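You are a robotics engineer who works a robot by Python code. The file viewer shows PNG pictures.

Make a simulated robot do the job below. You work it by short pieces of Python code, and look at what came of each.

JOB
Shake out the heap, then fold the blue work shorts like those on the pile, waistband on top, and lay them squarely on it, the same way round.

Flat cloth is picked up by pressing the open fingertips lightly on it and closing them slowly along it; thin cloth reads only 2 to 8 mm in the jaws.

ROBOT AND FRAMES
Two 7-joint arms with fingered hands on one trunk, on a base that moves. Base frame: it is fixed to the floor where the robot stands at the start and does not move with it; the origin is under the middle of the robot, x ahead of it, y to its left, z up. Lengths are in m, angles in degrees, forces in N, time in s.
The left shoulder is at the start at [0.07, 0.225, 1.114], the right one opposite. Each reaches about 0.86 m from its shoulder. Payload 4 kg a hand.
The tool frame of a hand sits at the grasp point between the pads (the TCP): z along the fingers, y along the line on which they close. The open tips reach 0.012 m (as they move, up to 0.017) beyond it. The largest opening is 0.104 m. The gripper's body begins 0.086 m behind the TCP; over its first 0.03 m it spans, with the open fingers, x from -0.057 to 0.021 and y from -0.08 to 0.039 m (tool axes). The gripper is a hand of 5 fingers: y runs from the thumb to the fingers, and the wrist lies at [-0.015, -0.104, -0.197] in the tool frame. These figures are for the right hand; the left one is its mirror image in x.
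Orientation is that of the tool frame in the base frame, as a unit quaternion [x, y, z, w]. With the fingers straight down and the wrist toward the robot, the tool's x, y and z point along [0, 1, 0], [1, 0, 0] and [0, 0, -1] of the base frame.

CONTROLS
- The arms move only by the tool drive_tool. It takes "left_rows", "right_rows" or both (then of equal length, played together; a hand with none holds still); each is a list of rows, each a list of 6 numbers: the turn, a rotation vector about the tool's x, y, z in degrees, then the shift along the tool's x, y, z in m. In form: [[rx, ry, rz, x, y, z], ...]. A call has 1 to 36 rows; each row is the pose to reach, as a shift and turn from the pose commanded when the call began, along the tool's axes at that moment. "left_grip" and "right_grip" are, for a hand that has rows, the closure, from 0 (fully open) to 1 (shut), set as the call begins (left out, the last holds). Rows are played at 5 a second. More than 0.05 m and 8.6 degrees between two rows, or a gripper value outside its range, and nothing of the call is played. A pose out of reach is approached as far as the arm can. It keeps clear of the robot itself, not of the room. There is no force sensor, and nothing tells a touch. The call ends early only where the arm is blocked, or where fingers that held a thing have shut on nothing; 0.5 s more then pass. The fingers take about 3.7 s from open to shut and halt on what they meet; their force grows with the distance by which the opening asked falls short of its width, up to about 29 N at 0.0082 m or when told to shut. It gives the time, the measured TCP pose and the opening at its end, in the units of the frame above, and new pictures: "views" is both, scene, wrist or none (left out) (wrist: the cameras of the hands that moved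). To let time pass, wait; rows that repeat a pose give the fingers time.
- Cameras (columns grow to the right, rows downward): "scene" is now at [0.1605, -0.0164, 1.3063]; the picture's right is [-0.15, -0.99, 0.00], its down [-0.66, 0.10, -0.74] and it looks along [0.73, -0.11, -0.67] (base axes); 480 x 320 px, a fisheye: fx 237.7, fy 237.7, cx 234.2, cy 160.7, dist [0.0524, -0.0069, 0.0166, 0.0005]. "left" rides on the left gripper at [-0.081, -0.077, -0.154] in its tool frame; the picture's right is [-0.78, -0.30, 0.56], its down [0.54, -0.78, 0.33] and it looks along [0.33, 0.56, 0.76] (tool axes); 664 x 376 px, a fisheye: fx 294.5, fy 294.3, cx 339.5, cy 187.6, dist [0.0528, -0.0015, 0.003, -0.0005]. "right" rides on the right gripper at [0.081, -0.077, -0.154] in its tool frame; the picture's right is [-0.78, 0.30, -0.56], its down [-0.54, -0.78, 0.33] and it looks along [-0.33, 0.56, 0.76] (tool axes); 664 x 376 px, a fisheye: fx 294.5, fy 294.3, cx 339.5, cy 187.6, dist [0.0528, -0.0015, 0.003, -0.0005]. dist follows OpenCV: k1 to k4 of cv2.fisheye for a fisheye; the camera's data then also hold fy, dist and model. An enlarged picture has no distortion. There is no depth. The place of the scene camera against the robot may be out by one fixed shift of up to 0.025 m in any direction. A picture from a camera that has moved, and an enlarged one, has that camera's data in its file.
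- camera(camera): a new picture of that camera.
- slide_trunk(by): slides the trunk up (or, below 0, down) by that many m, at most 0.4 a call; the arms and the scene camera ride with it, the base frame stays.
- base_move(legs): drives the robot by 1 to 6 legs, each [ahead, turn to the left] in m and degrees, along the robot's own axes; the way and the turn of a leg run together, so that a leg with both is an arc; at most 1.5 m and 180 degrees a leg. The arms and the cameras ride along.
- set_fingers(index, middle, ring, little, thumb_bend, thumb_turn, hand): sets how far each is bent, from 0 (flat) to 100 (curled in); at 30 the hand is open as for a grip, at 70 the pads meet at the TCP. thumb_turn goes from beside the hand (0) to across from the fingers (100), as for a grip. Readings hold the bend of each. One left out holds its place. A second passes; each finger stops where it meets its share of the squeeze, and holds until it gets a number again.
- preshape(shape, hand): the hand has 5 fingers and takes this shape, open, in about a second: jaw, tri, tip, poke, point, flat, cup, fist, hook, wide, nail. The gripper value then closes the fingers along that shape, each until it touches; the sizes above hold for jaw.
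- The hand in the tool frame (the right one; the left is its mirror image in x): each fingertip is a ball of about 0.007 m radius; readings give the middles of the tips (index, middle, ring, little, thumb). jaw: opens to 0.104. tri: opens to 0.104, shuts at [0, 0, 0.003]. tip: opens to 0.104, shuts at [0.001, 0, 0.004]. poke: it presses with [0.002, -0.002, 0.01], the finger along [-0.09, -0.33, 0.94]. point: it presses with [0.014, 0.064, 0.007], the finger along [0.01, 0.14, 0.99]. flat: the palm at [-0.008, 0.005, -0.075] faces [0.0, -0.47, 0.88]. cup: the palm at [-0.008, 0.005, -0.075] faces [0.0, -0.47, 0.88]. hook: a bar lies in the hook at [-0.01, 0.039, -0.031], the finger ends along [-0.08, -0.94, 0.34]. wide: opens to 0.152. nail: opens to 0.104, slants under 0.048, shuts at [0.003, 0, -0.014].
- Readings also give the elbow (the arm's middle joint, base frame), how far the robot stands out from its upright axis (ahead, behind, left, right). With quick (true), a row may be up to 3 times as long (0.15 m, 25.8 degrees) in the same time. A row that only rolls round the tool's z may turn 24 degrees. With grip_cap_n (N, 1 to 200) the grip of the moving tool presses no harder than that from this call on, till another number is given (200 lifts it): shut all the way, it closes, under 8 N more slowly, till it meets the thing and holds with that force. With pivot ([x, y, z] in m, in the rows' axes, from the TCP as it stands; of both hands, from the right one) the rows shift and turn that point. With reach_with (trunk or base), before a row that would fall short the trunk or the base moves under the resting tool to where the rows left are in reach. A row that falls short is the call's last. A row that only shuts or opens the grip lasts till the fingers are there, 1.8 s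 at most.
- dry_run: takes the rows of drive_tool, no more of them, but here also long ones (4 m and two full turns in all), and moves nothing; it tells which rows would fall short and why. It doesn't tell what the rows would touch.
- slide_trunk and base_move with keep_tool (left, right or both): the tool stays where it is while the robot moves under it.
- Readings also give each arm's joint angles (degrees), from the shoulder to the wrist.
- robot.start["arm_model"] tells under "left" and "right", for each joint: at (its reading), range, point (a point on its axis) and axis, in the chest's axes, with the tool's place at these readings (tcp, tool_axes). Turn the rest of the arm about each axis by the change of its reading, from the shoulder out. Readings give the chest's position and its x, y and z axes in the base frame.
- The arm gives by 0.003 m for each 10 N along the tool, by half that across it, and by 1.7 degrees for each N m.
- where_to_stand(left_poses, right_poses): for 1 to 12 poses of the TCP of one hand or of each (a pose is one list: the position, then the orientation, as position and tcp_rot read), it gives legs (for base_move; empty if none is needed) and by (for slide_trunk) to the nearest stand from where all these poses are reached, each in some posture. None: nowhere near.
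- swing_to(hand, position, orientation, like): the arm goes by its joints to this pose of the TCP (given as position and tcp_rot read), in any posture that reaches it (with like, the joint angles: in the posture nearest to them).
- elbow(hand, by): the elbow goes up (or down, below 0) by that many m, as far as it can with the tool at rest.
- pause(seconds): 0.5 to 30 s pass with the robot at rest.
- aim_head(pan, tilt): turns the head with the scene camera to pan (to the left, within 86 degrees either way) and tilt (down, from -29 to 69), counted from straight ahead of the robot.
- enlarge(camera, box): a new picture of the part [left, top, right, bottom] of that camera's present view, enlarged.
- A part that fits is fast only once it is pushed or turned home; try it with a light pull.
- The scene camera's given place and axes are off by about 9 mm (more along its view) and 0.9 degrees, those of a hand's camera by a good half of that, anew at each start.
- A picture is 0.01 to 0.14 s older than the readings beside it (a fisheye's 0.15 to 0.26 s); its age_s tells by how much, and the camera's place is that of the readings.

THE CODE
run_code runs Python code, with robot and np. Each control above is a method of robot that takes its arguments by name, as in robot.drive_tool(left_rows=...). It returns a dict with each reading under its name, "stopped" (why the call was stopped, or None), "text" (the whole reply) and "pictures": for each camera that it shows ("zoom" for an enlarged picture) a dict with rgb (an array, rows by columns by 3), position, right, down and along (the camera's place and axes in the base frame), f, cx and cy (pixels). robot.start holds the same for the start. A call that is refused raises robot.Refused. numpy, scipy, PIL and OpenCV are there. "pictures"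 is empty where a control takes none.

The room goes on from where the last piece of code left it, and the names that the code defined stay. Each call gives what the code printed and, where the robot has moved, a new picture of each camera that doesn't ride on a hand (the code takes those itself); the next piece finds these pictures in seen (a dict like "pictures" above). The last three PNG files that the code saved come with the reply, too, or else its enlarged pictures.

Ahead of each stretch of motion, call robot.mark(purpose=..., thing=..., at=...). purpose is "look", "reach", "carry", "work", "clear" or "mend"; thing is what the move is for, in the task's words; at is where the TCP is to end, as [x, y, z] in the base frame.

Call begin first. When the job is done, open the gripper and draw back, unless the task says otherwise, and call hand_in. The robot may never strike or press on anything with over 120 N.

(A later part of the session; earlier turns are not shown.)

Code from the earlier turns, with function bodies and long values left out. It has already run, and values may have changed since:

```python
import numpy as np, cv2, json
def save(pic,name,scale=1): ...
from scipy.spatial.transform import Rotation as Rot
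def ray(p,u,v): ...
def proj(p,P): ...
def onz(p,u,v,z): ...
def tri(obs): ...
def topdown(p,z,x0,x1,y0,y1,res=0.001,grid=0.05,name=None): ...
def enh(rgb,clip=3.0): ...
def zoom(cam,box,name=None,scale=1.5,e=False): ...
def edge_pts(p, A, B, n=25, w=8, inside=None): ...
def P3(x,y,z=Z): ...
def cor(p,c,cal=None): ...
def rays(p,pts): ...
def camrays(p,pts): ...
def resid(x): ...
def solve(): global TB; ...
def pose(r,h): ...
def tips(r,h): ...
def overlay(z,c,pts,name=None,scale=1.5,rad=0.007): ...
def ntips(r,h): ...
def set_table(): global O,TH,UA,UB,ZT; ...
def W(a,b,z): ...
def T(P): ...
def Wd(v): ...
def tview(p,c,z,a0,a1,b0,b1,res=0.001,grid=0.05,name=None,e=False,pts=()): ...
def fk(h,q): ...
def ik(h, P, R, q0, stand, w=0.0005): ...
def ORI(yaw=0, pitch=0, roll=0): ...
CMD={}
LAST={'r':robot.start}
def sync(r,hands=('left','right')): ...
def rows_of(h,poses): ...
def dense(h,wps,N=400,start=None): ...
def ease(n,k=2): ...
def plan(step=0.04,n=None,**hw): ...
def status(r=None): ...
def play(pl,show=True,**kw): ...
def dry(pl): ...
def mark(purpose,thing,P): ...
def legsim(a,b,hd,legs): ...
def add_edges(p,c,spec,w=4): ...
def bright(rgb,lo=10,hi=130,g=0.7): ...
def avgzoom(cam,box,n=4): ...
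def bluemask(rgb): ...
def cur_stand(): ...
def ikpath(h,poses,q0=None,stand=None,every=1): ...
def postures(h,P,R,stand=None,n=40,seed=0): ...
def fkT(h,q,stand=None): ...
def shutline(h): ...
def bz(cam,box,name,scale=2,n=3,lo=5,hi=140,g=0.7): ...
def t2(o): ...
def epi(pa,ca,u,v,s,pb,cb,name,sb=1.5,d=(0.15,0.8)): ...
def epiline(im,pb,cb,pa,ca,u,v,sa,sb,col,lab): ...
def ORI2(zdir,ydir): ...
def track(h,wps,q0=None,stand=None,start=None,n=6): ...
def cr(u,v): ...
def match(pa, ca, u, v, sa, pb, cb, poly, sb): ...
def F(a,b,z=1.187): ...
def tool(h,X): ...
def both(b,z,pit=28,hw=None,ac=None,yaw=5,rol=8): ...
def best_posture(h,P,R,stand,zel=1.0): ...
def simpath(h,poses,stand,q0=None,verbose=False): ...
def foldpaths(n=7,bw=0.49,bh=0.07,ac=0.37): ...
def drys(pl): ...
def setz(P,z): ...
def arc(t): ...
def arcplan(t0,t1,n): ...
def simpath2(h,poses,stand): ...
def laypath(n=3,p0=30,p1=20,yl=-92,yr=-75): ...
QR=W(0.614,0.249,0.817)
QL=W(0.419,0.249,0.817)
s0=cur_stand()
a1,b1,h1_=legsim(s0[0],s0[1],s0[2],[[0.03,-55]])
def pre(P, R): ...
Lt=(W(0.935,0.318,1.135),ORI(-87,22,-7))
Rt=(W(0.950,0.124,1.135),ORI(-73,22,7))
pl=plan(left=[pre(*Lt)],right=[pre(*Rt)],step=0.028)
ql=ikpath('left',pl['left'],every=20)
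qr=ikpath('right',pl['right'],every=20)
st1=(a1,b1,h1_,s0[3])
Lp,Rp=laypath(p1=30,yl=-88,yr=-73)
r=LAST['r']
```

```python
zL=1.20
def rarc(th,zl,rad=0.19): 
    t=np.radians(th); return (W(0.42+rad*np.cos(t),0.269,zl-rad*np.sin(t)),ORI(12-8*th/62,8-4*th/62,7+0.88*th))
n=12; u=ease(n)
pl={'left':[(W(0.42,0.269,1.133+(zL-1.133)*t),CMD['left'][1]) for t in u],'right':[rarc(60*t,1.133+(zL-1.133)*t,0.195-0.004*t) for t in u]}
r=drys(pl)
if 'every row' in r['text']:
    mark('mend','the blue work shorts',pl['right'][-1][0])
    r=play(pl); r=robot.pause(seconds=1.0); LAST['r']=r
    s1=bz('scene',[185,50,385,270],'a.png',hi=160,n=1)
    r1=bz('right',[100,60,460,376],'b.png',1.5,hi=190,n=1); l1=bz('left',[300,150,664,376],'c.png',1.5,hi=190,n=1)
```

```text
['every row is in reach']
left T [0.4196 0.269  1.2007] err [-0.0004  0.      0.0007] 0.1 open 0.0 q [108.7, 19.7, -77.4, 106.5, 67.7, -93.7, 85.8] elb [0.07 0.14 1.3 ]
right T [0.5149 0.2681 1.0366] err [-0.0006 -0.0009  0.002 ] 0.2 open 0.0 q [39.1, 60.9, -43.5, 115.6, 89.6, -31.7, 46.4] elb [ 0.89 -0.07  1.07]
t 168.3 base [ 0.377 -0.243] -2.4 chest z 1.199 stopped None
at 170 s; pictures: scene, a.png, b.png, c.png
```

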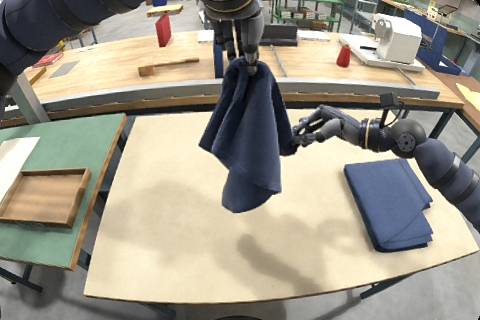

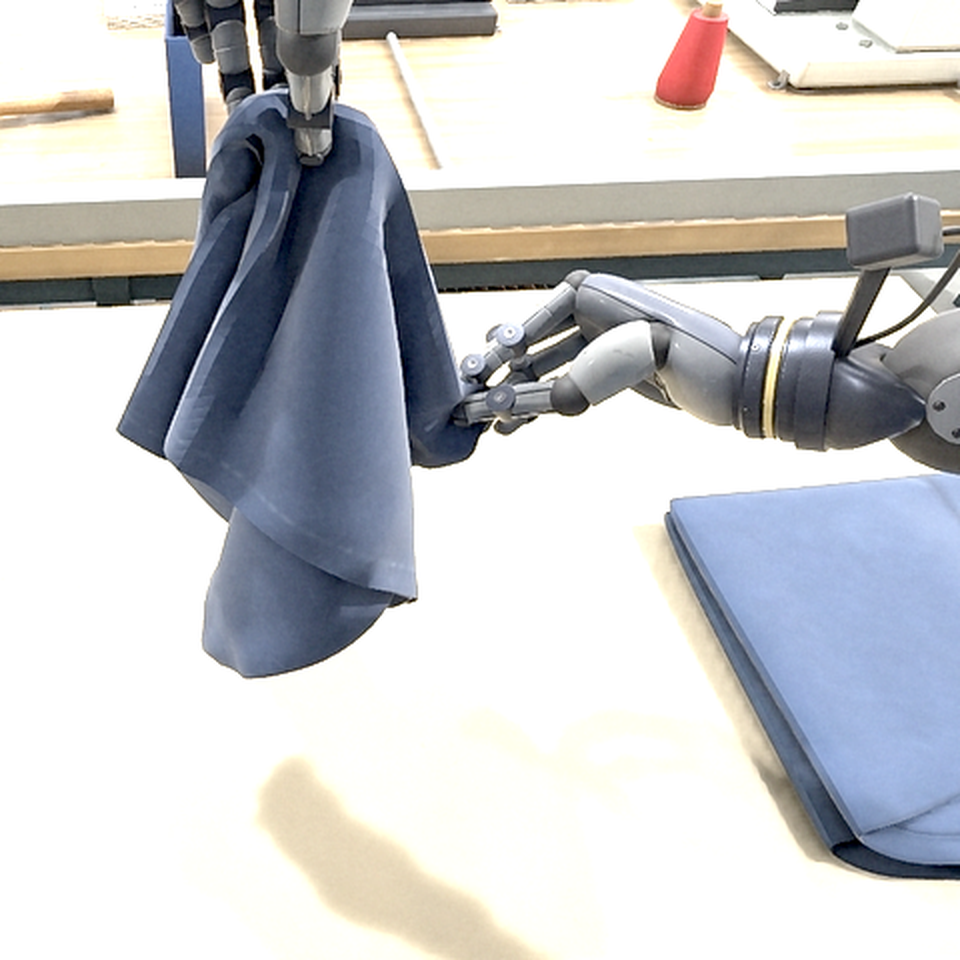

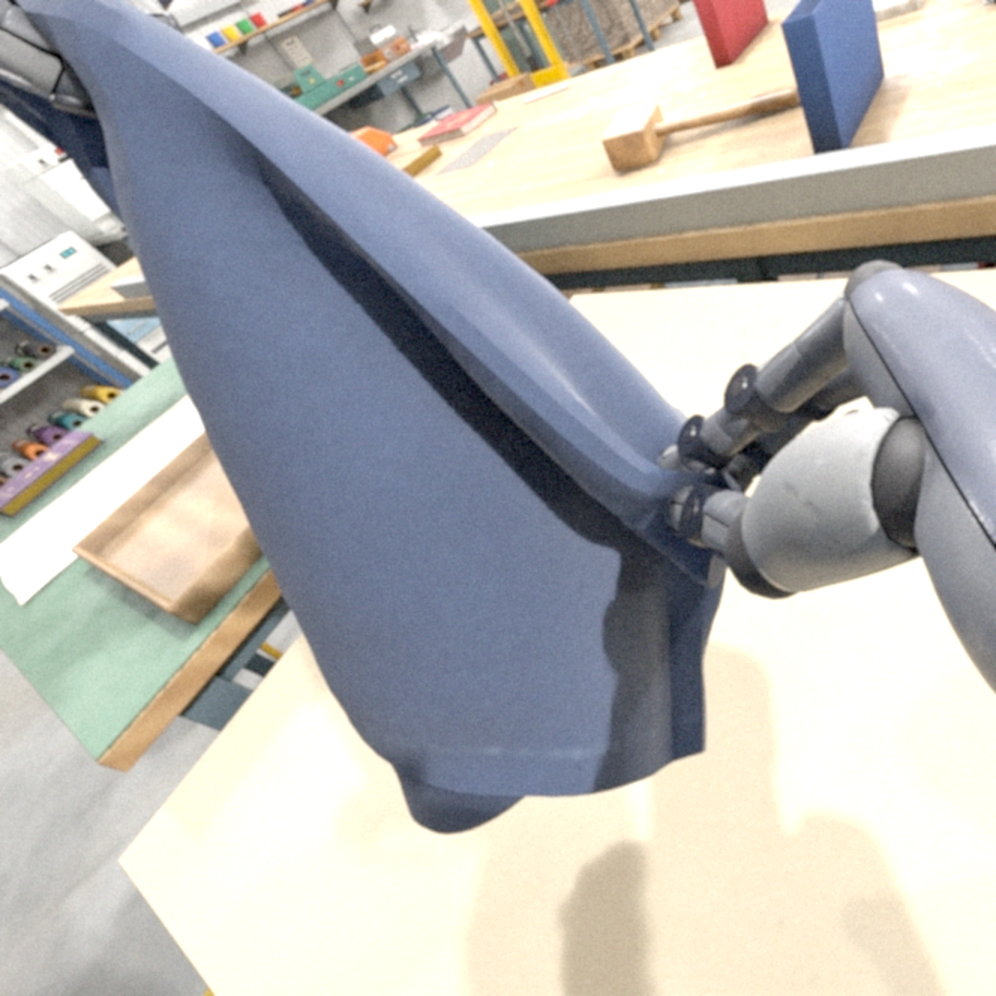

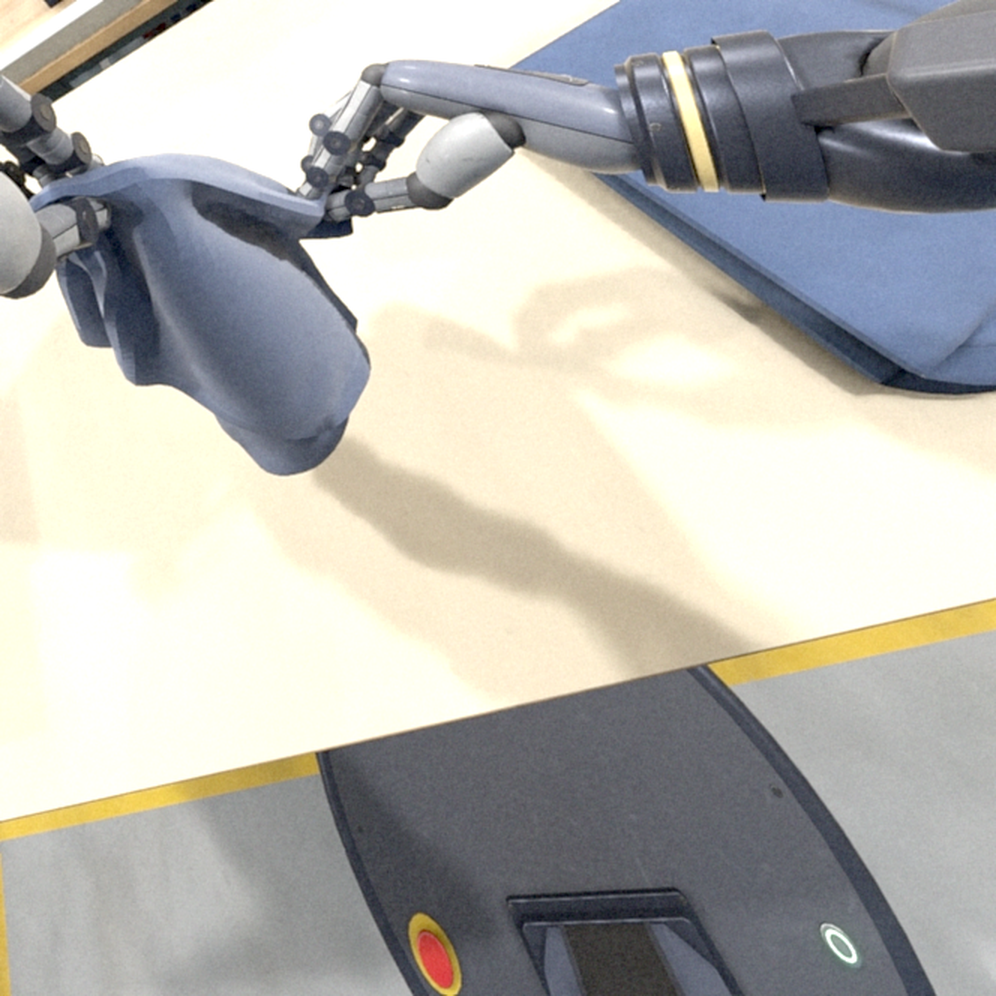

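```python
n=14; u=ease(n); ps={'left':[],'right':[]}
for t in u:
    th=np.radians(60-100*t); Lp_=W(0.42-0.05*t,0.269+0.02*t,1.20+0.06*t)
    ps['left'].append((Lp_,ORI(-3-10*t,8+8*t,-7-18*t)))
    ps['right'].append((Lp_+Wd([0.185*np.cos(th),0,-0.185*np.sin(th)]),ORI(4+21*t,4+18*t,60-52*t)))
r=drys(ps); ikpath('left',ps['left'],every=20); ikpath('right',ps['right'],every=20)
if 'every row' in r['text']:
    mark('mend','the blue work shorts',ps['right'][-1][0])
    r=play(ps)
    r=play({'left':[CMD['left']]},left_grip=0.4,show=False)
    P,R=CMD['left']
    pl=plan(left=[(P+Wd([-0.06,-0.01,0.02]),ORI(-10,14,-40)),(W(0.20,0.28,1.20),ORI(0,5,-70))],right=[(W(0.52,0.31,1.42),ORI(45,24,4)),(W(0.47,0.32,1.46),ORI(70,25,0))],step=0.03)
    r=drys(pl); ikpath('left',pl['left'],every=20); ikpath('right',pl['right'],every=20)
    if 'every row' in r['text']:
        mark('mend','the blue work shorts',pl['right'][-1][0])
        r=play(pl)
        r=robot.aim_head(pan=-4,tilt=30); LAST['r']=r
        r=robot.pause(seconds=1.5); LAST['r']=r
        s1=bz('scene',[110,0,380,300],'a.png',hi=160,n=1)
        save(robot.camera(camera='left')['pictures']['left'],'b.png',1.5); save(robot.camera(camera='right')['pictures']['right'],'c.png',1.5)
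```

```text
['every row is in reach']
left 0 [0.42 0.27 1.2 ] [108.  20. -77. 107.  67. -93.  86.] 0.0 0.0 [0.07 0.14 1.3 ]
left 13 [0.37 0.29 1.26] [101.  39. -66. 112.  72. -72.  71.] 0.0 0.0 [-0.03  0.11  1.26]
right 0 [0.52 0.27 1.05] [ 41.  61. -43. 116.  89. -33.  47.] 0.0 0.0 [ 0.89 -0.07  1.08]
right 13 [0.51 0.29 1.38] [104.  37. -47.  95.  81. -86.  33.] 0.0 0.0 [0.8  0.07 1.28]
left T [0.3685 0.2883 1.262 ] err [-0.0015 -0.0007  0.002 ] 0.2 open 0.0 q [101.4, 39.2, -65.4, 111.7, 72.0, -71.9, 71.2] elb [-0.03  0.11  1.26]
right T [0.5106 0.2881 1.3806] err [-0.0011 -0.0009  0.0017] 0.2 open 0.0 q [104.7, 37.0, -46.6, 94.7, 81.1, -86.8, 32.8] elb [0.8  0.07 1.28]
t 172.9 base [ 0.377 -0.243] -2.4 chest z 1.1982 stopped None
    ['every row is in reach']
left 0 [0.36 0.29 1.26] [101.  41. -65. 112.  73. -71.  71.] 0.0 0.0 [-0.04  0.1   1.26]
left 10 [0.2  0.28 1.2 ] [ 65.  80. -53. 118. 116. -27.  49.] 0.0 0.0 [-0.17 -0.08  1.18]
right 0 [0.51 0.29 1.38] [104.  37. -46.  93.  82. -86.  30.] 0.0 0.0 [0.8  0.07 1.28]
right 10 [0.47 0.32 1.46] [114.  17. -38.  47. 101. -94. -24.] 0.0 0.0 [0.7  0.1  1.34]
left T [0.1987 0.2802 1.201 ] err [-0.0013  0.0002  0.001 ] 0.1 open 0.0636 q [62.5, 79.8, -50.9, 117.7, 115.9, -27.9, 49.1] elb [-0.17 -0.08  1.18]
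right T [0.4693 0.3193 1.461 ] err [-0.0007 -0.0007  0.001 ] 0.2 open 0.0 q [113.5, 16.3, -37.9, 46.8, 100.9, -93.8, -23.4] elb [0.7  0.1  1.34]
t 177.1 base [ 0.377 -0.243] -2.4 chest z 1.1989 stopped None
at 181 s; pictures: scene, a.png, b.png, c.png
```

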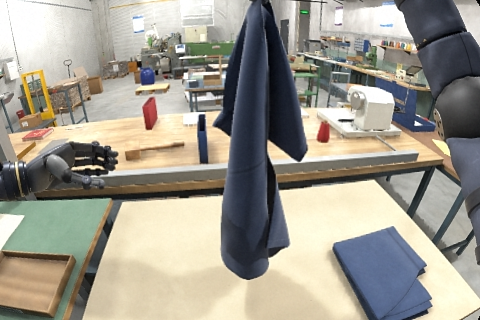

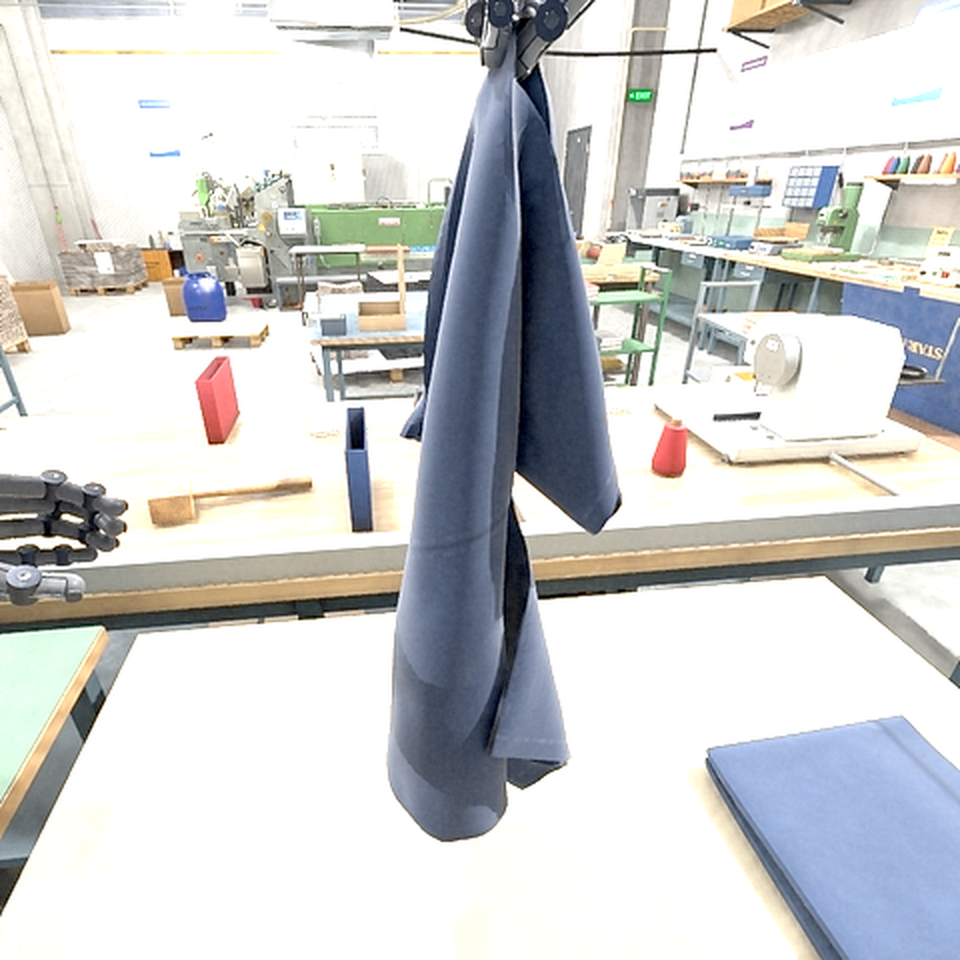

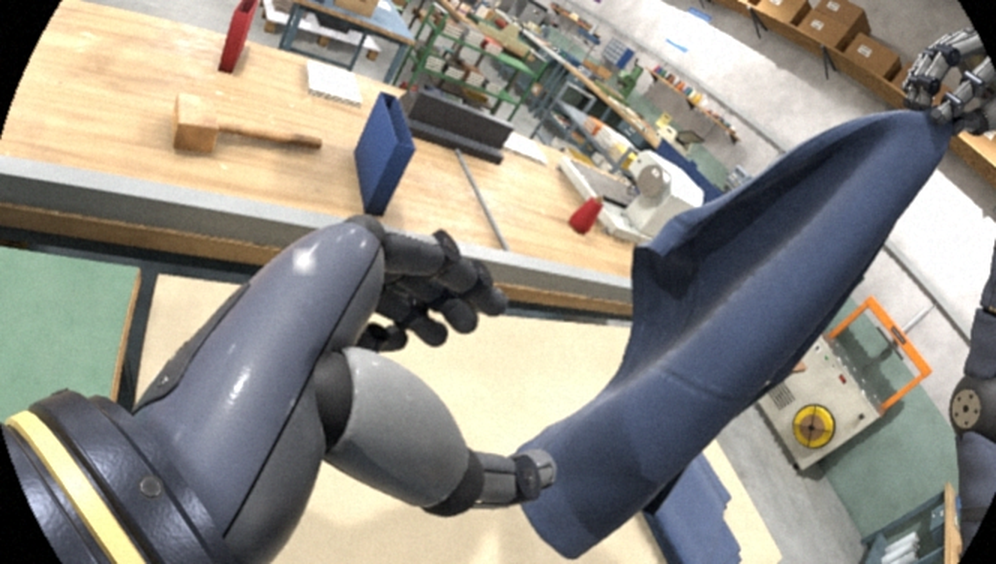

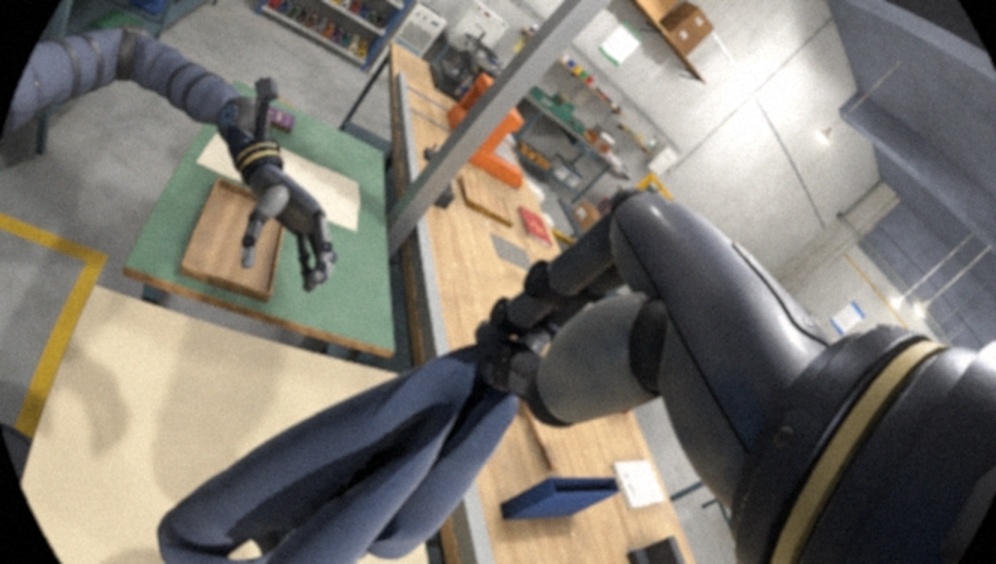

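```python
l1=bz('left',[340,110,560,376],'a.png',1.5,hi=160,n=2)
l2=bz('left',[400,120,490,230],'b.png',1.5,hi=140,n=2)
s2=bz('scene',[195,85,265,155],'c.png',hi=140,n=2)
```

```text
at 184 s; pictures: a.png, b.png, c.png
```

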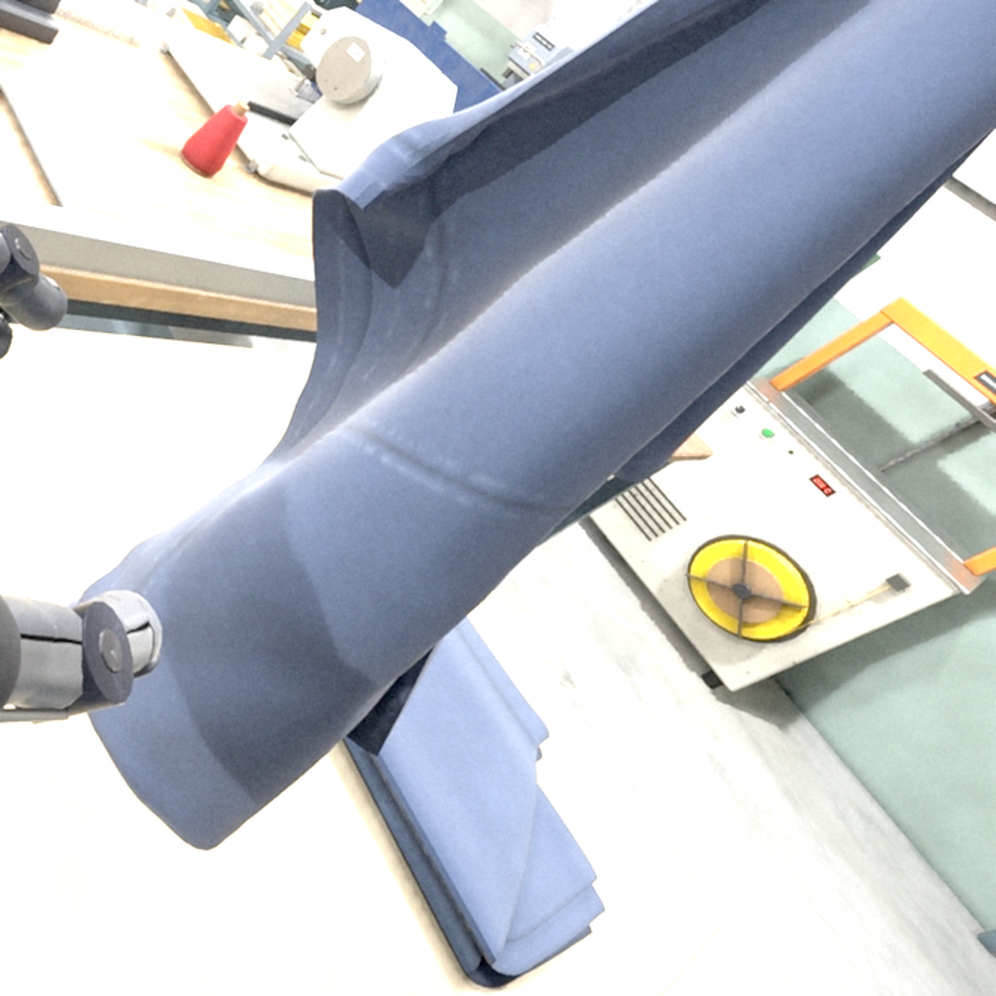

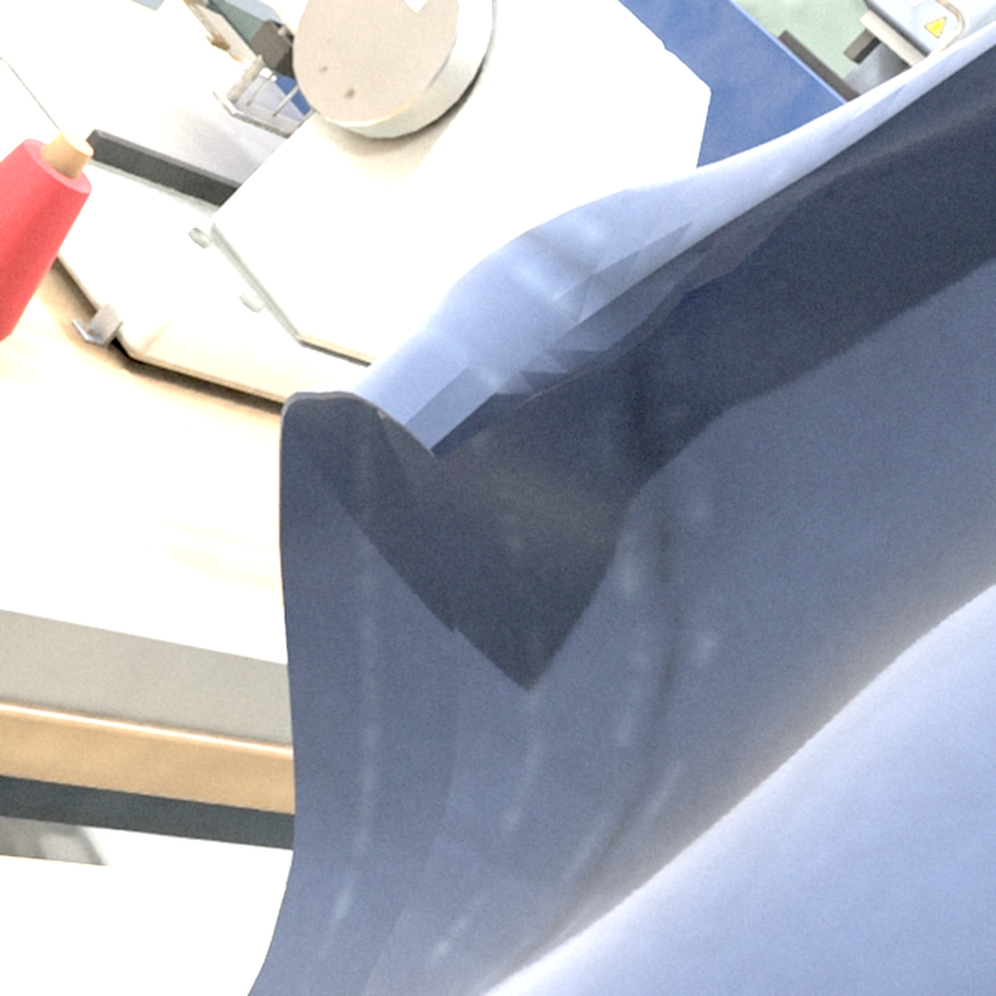

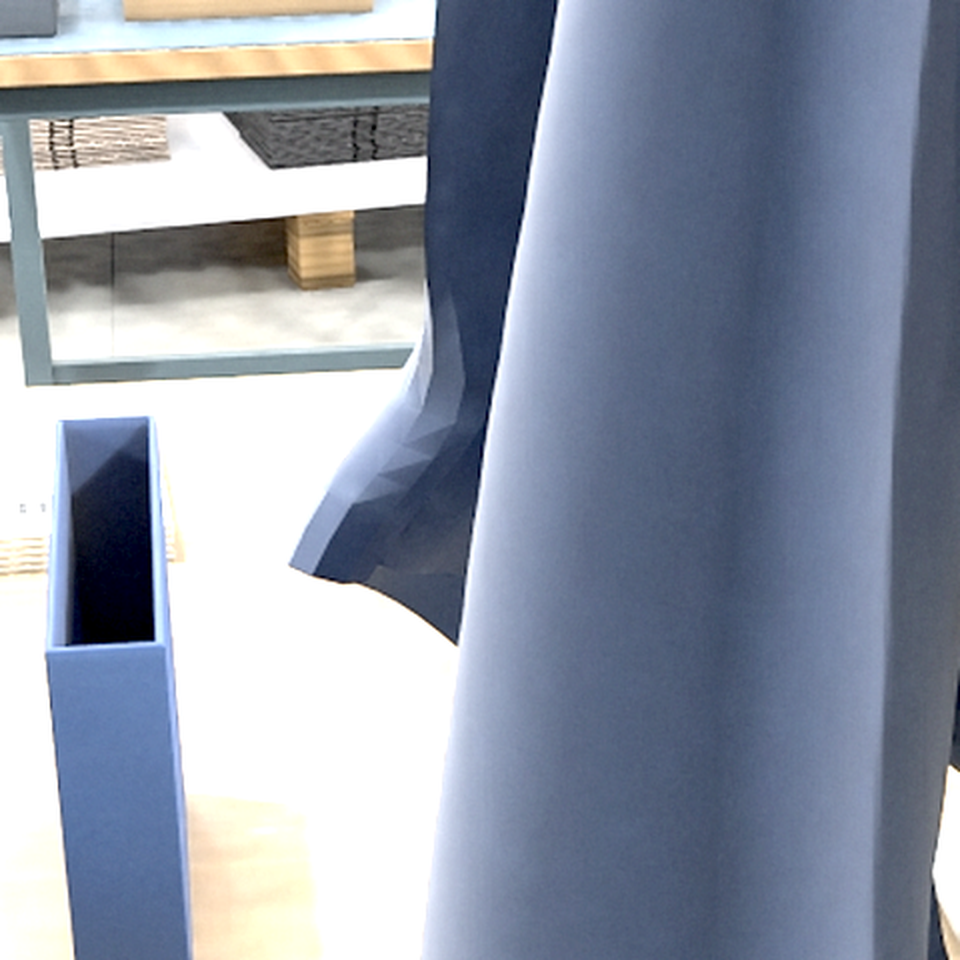

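```python
rs=robot.camera(camera='scene'); S0=rs['pictures']['scene']
rl=robot.camera(camera='left'); L0=rl['pictures']['left']
rr=robot.camera(camera='right'); R0=rr['pictures']['right']
save(S0,'s0.png',2); save(L0,'l0.png',1.5); save(R0,'r0.png',1.5)
print(rs['text'][:1500])
```

```text
taken
at 184 s; pictures: s0.png, l0.png, r0.png
```

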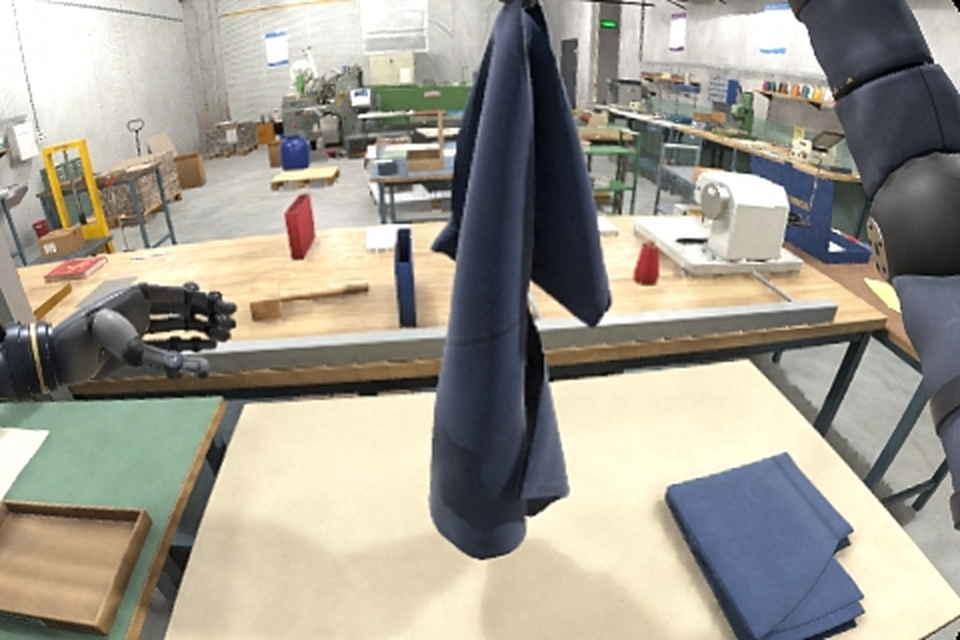

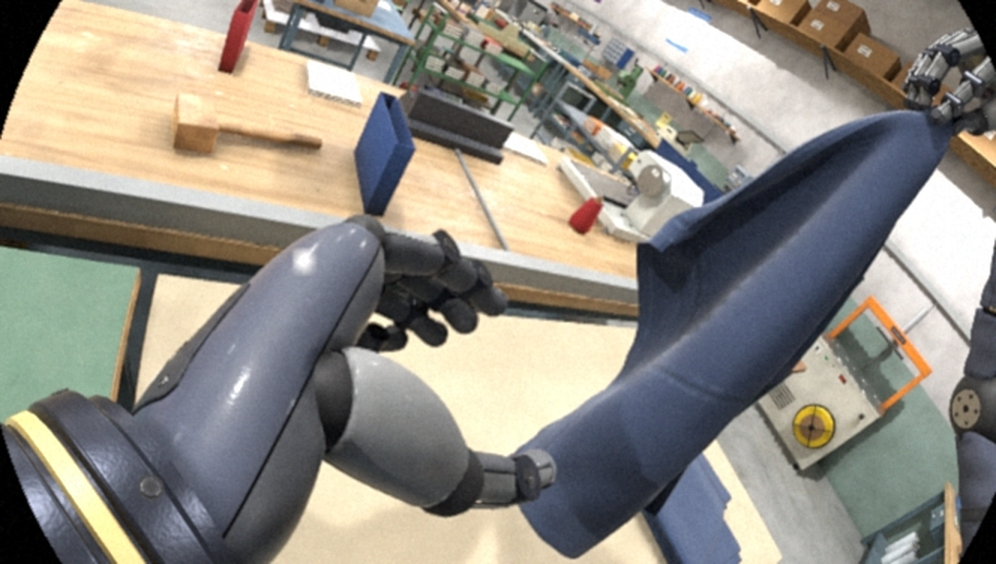

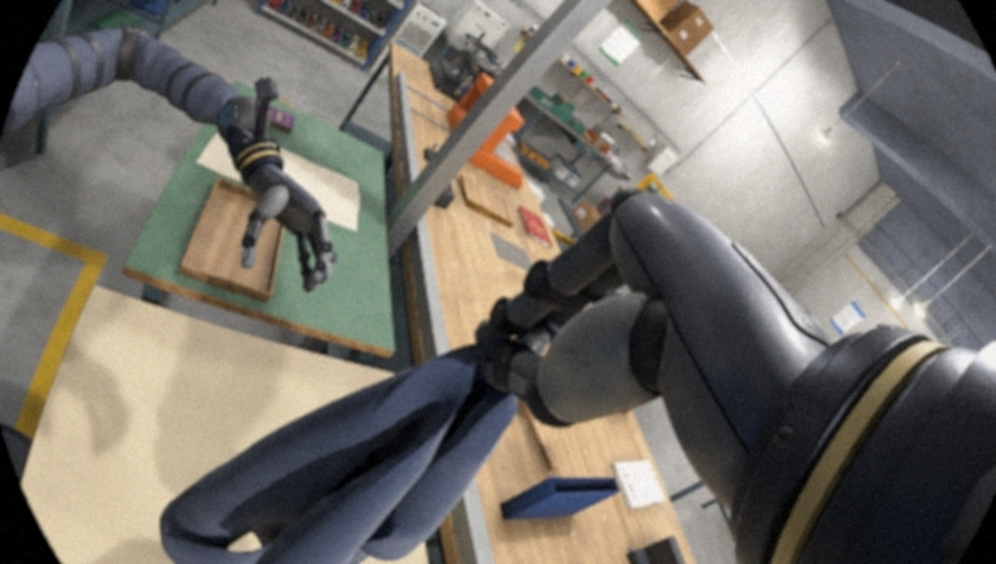

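```python
s3=bz('scene',[180,80,320,290],'s3.png',2)
l3=bz('left',[300,100,560,376],'l3.png',1.5)
r3=bz('right',[80,200,380,376],'r3.png',1.5)
for p in (s3,l3,r3): print(p['rgb'].shape if isinstance(p,dict) else type(p))
```

```text
(480, 480, 3)
(664, 664, 3)
(664, 664, 3)
at 184 s; pictures: s3.png, l3.png, r3.png
```

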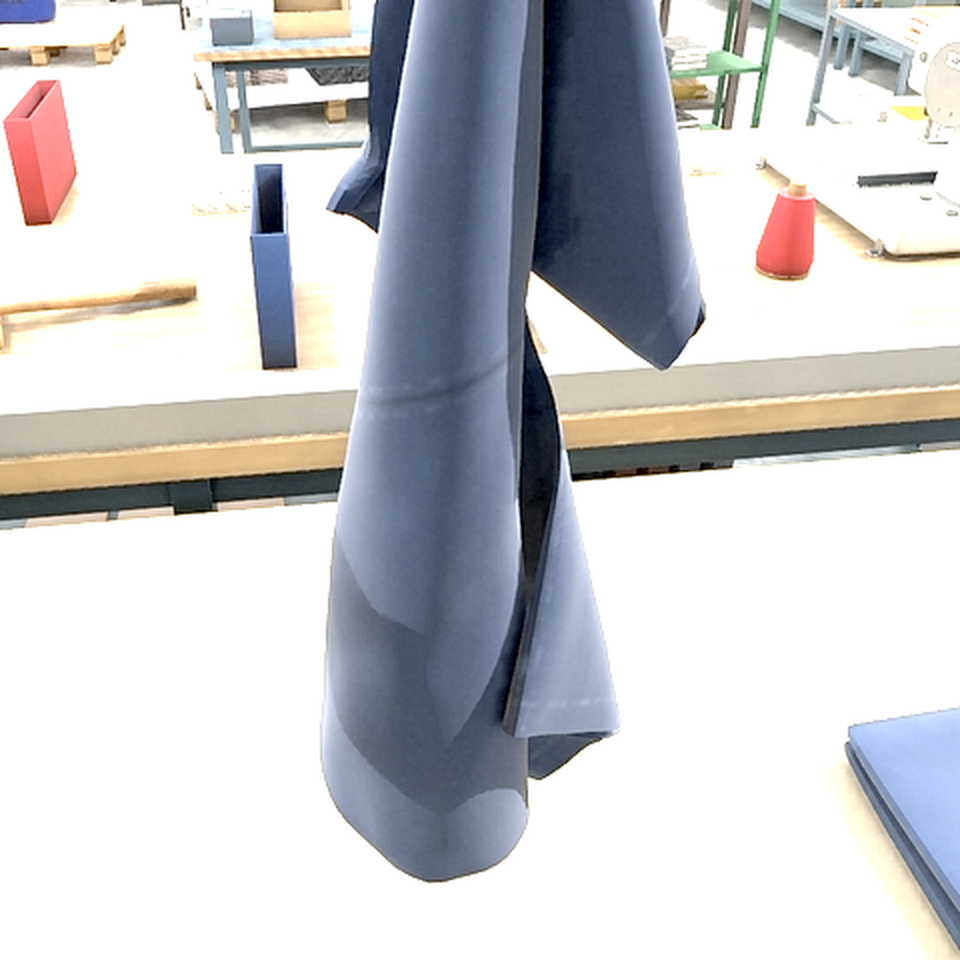

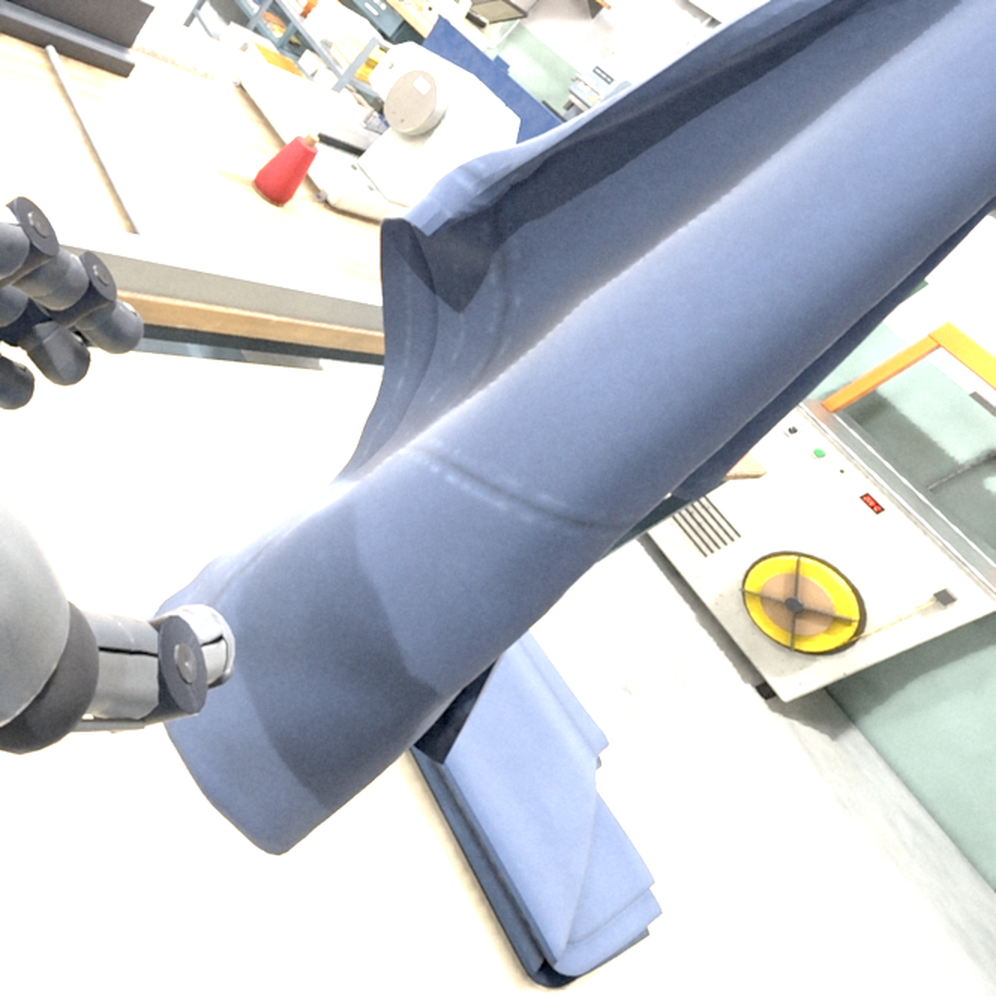

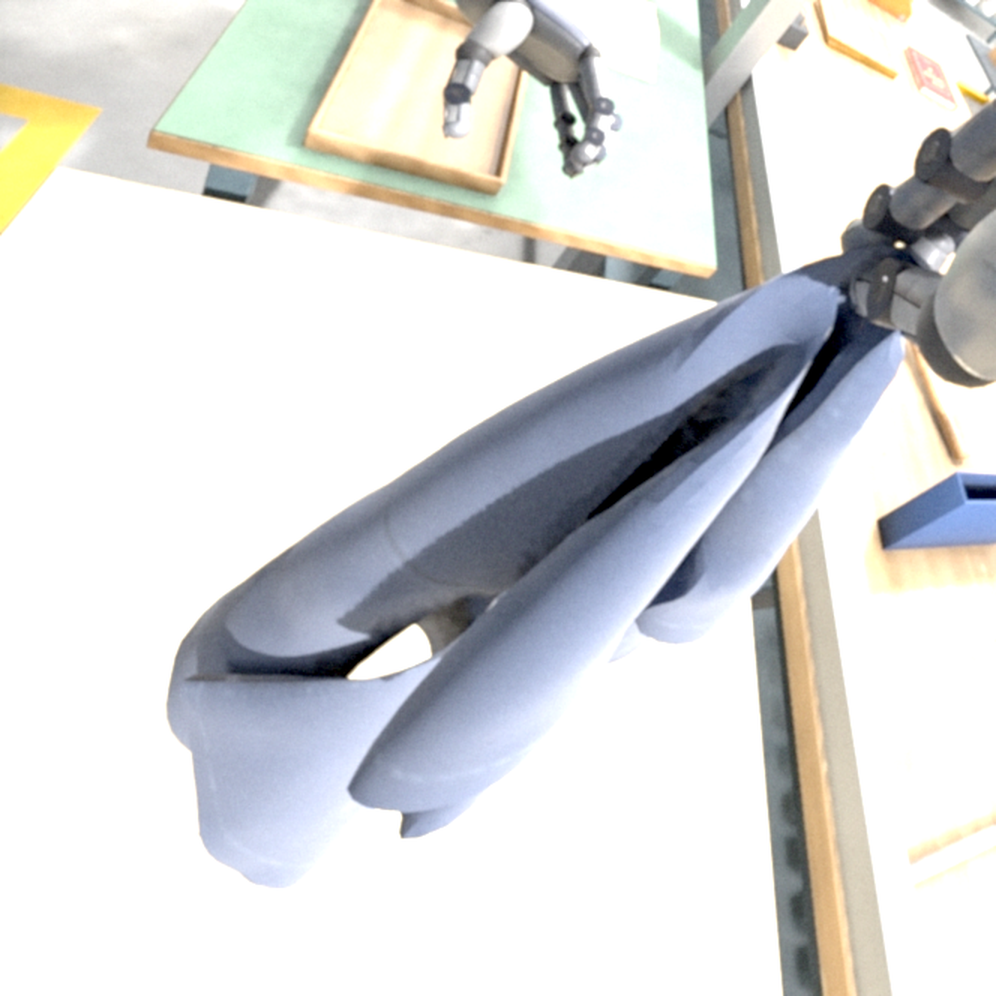

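```python
l4=bz('left',[325,270,405,350],'l4.png',1.5)
r4=bz('right',[230,310,310,376],'r4.png',1.5)
```

```text
at 184 s; pictures: l4.png, r4.png
```

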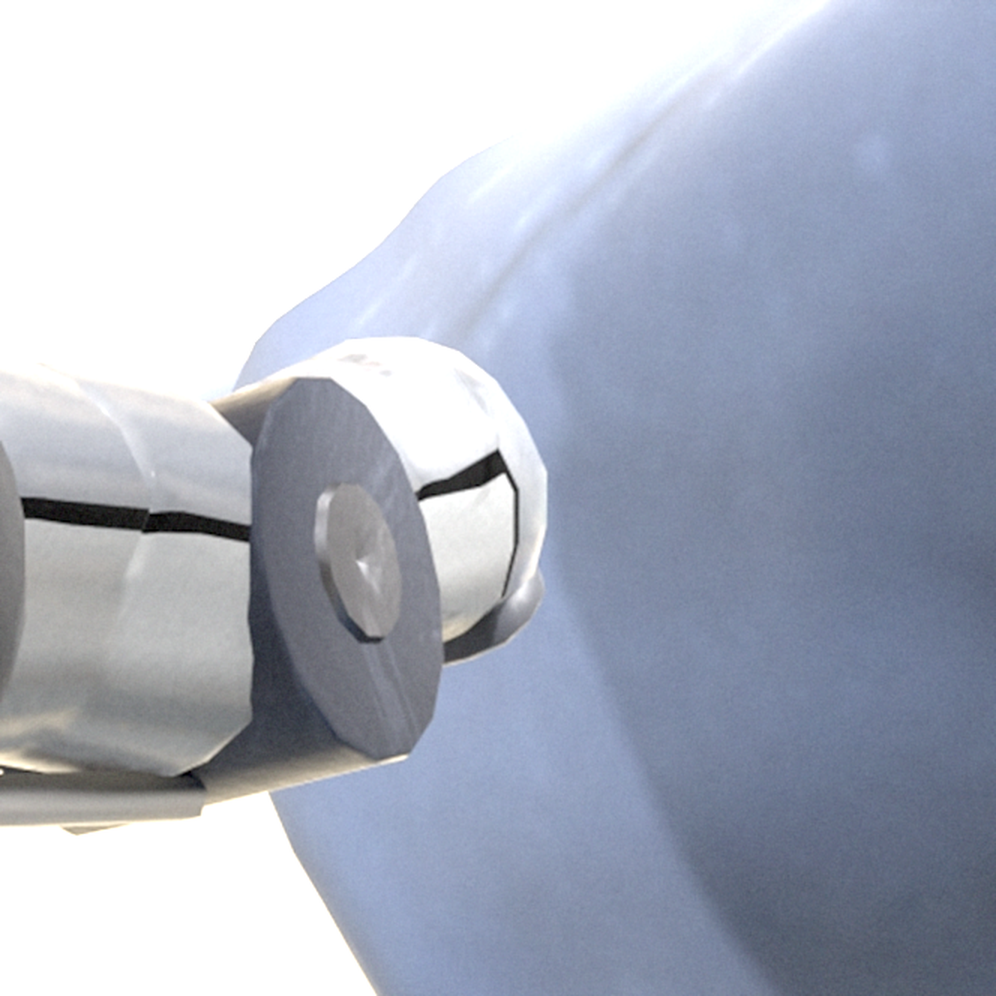

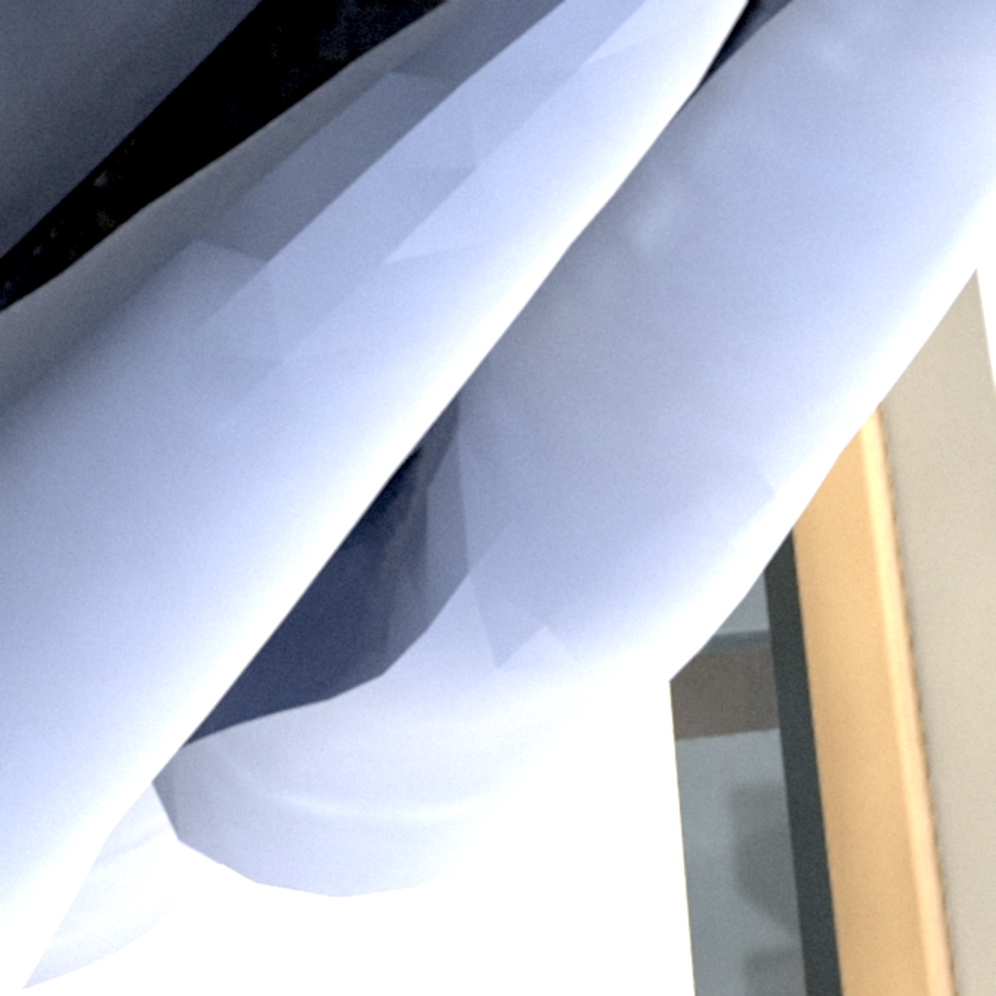

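```python
status()
pin=T(CMD['right'][0]); print(pin)
import inspect
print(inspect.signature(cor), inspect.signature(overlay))
def ray(p,c,u,v,s):
    q=cor(p,c)
    A=onz(q,u/s,v/s,1.0); B=onz(q,u/s,v/s,0.9)
    return q
for z in (1.02,1.0,0.98,0.96,0.94):
    X=T(onz(cor(l4,'L'),190/1.5,400/1.5,z)); print(z,X.round(3),np.linalg.norm(X-pin).round(3))
print('upper corner'); t2([(l3,'L',385,220,1.5),(s3,'S',328,208,2)])
print('roll bottom'); t2([(l3,'L',275,852,1.5),(s3,'S',432,881,2)])
```

```text
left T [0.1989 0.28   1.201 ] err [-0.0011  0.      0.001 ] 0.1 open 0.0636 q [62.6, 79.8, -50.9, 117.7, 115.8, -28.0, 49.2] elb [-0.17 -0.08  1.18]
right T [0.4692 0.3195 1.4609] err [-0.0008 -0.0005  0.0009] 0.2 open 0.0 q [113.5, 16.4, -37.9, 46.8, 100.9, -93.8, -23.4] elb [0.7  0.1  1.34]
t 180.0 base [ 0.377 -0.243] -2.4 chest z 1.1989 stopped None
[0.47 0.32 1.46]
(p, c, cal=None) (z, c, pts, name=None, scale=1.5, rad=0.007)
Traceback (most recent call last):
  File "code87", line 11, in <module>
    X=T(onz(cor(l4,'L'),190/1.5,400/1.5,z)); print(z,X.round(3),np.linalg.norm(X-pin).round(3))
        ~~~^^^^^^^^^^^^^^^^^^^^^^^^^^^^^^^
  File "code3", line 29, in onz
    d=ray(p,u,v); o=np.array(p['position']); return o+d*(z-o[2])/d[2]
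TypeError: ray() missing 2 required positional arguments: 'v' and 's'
at 184 s; pictures: none, as the robot has not moved
```

```python
import cv2
def ray(p,u,v):
    fx=p['f']; fy=p.get('fy',fx) or fx
    d=p.get('dist',None)
    x=(u-p['cx'])/fx; y=(v-p['cy'])/fy
    if d is not None and len(d)==4 and str(p.get('model','fisheye')).startswith('fish'):
        td=np.hypot(x,y); th=td
        for _ in range(20):
            t2_=th*th
            f_=th*(1+d[0]*t2_+d[1]*t2_**2+d[2]*t2_**3+d[3]*t2_**4)-td
            g_=1+3*d[0]*t2_+5*d[1]*t2_**2+7*d[2]*t2_**3+9*d[3]*t2_**4
            th-=f_/g_
        s=np.sin(th)/td if td>1e-9 else 1
        c=np.array([x*s,y*s,np.cos(th)])
    else:
        c=np.array([x,y,1.0]); c/=np.linalg.norm(c)
    return c[0]*np.array(p['right'])+c[1]*np.array(p['down'])+c[2]*np.array(p['along'])
for p in (L0,S0,l4,s3):
    print([k for k in p if k!='rgb'], p.get('model'))
    for (u,v) in ((50,60),(400,300)):
        X=np.array(p['position'])+0.5*ray(p,u,v); print(np.round(proj(p,X),3))
for z in (1.02,1.0,0.98,0.96,0.94):
    X=T(onz(cor(l4,'L'),190/1.5,400/1.5,z)); print(z,X.round(3),np.linalg.norm(X-pin).round(3))
print('upper corner'); t2([(l3,'L',385,220,1.5),(s3,'S',328,208,2)])
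print('roll bottom'); t2([(l3,'L',275,852,1.5),(s3,'S',432,881,2)])
```

```text
['position', 'right', 'down', 'along', 'f', 'cx', 'cy', 'fy', 'dist', 'model', 'age_s'] fisheye
[50.045 60.03 ]
[399.958 299.962]
['position', 'right', 'down', 'along', 'f', 'cx', 'cy', 'fy', 'dist', 'model', 'age_s'] fisheye
[49.997 59.997]
[399.999 300.007]
['position', 'right', 'down', 'along', 'f', 'cx', 'cy', 'age_s'] None
[49.721 59.721]
[399.673 299.694]
['position', 'right', 'down', 'along', 'f', 'cx', 'cy', 'age_s'] None
[49.996 60.007]
[400.003 300.021]
1.02 [0.333 0.315 1.02 ] 0.461
1.0 [0.349 0.322 1.   ] 0.476
0.98 [0.365 0.33  0.98 ] 0.491
0.96 [0.381 0.338 0.96 ] 0.508
0.94 [0.398 0.345 0.94 ] 0.526
upper corner
[0.402 0.416 1.212] [0.0022, 0.0022]
roll bottom
[0.428 0.215 0.944] [0.0006, 0.0006]
at 184 s; pictures: none, as the robot has not moved
```

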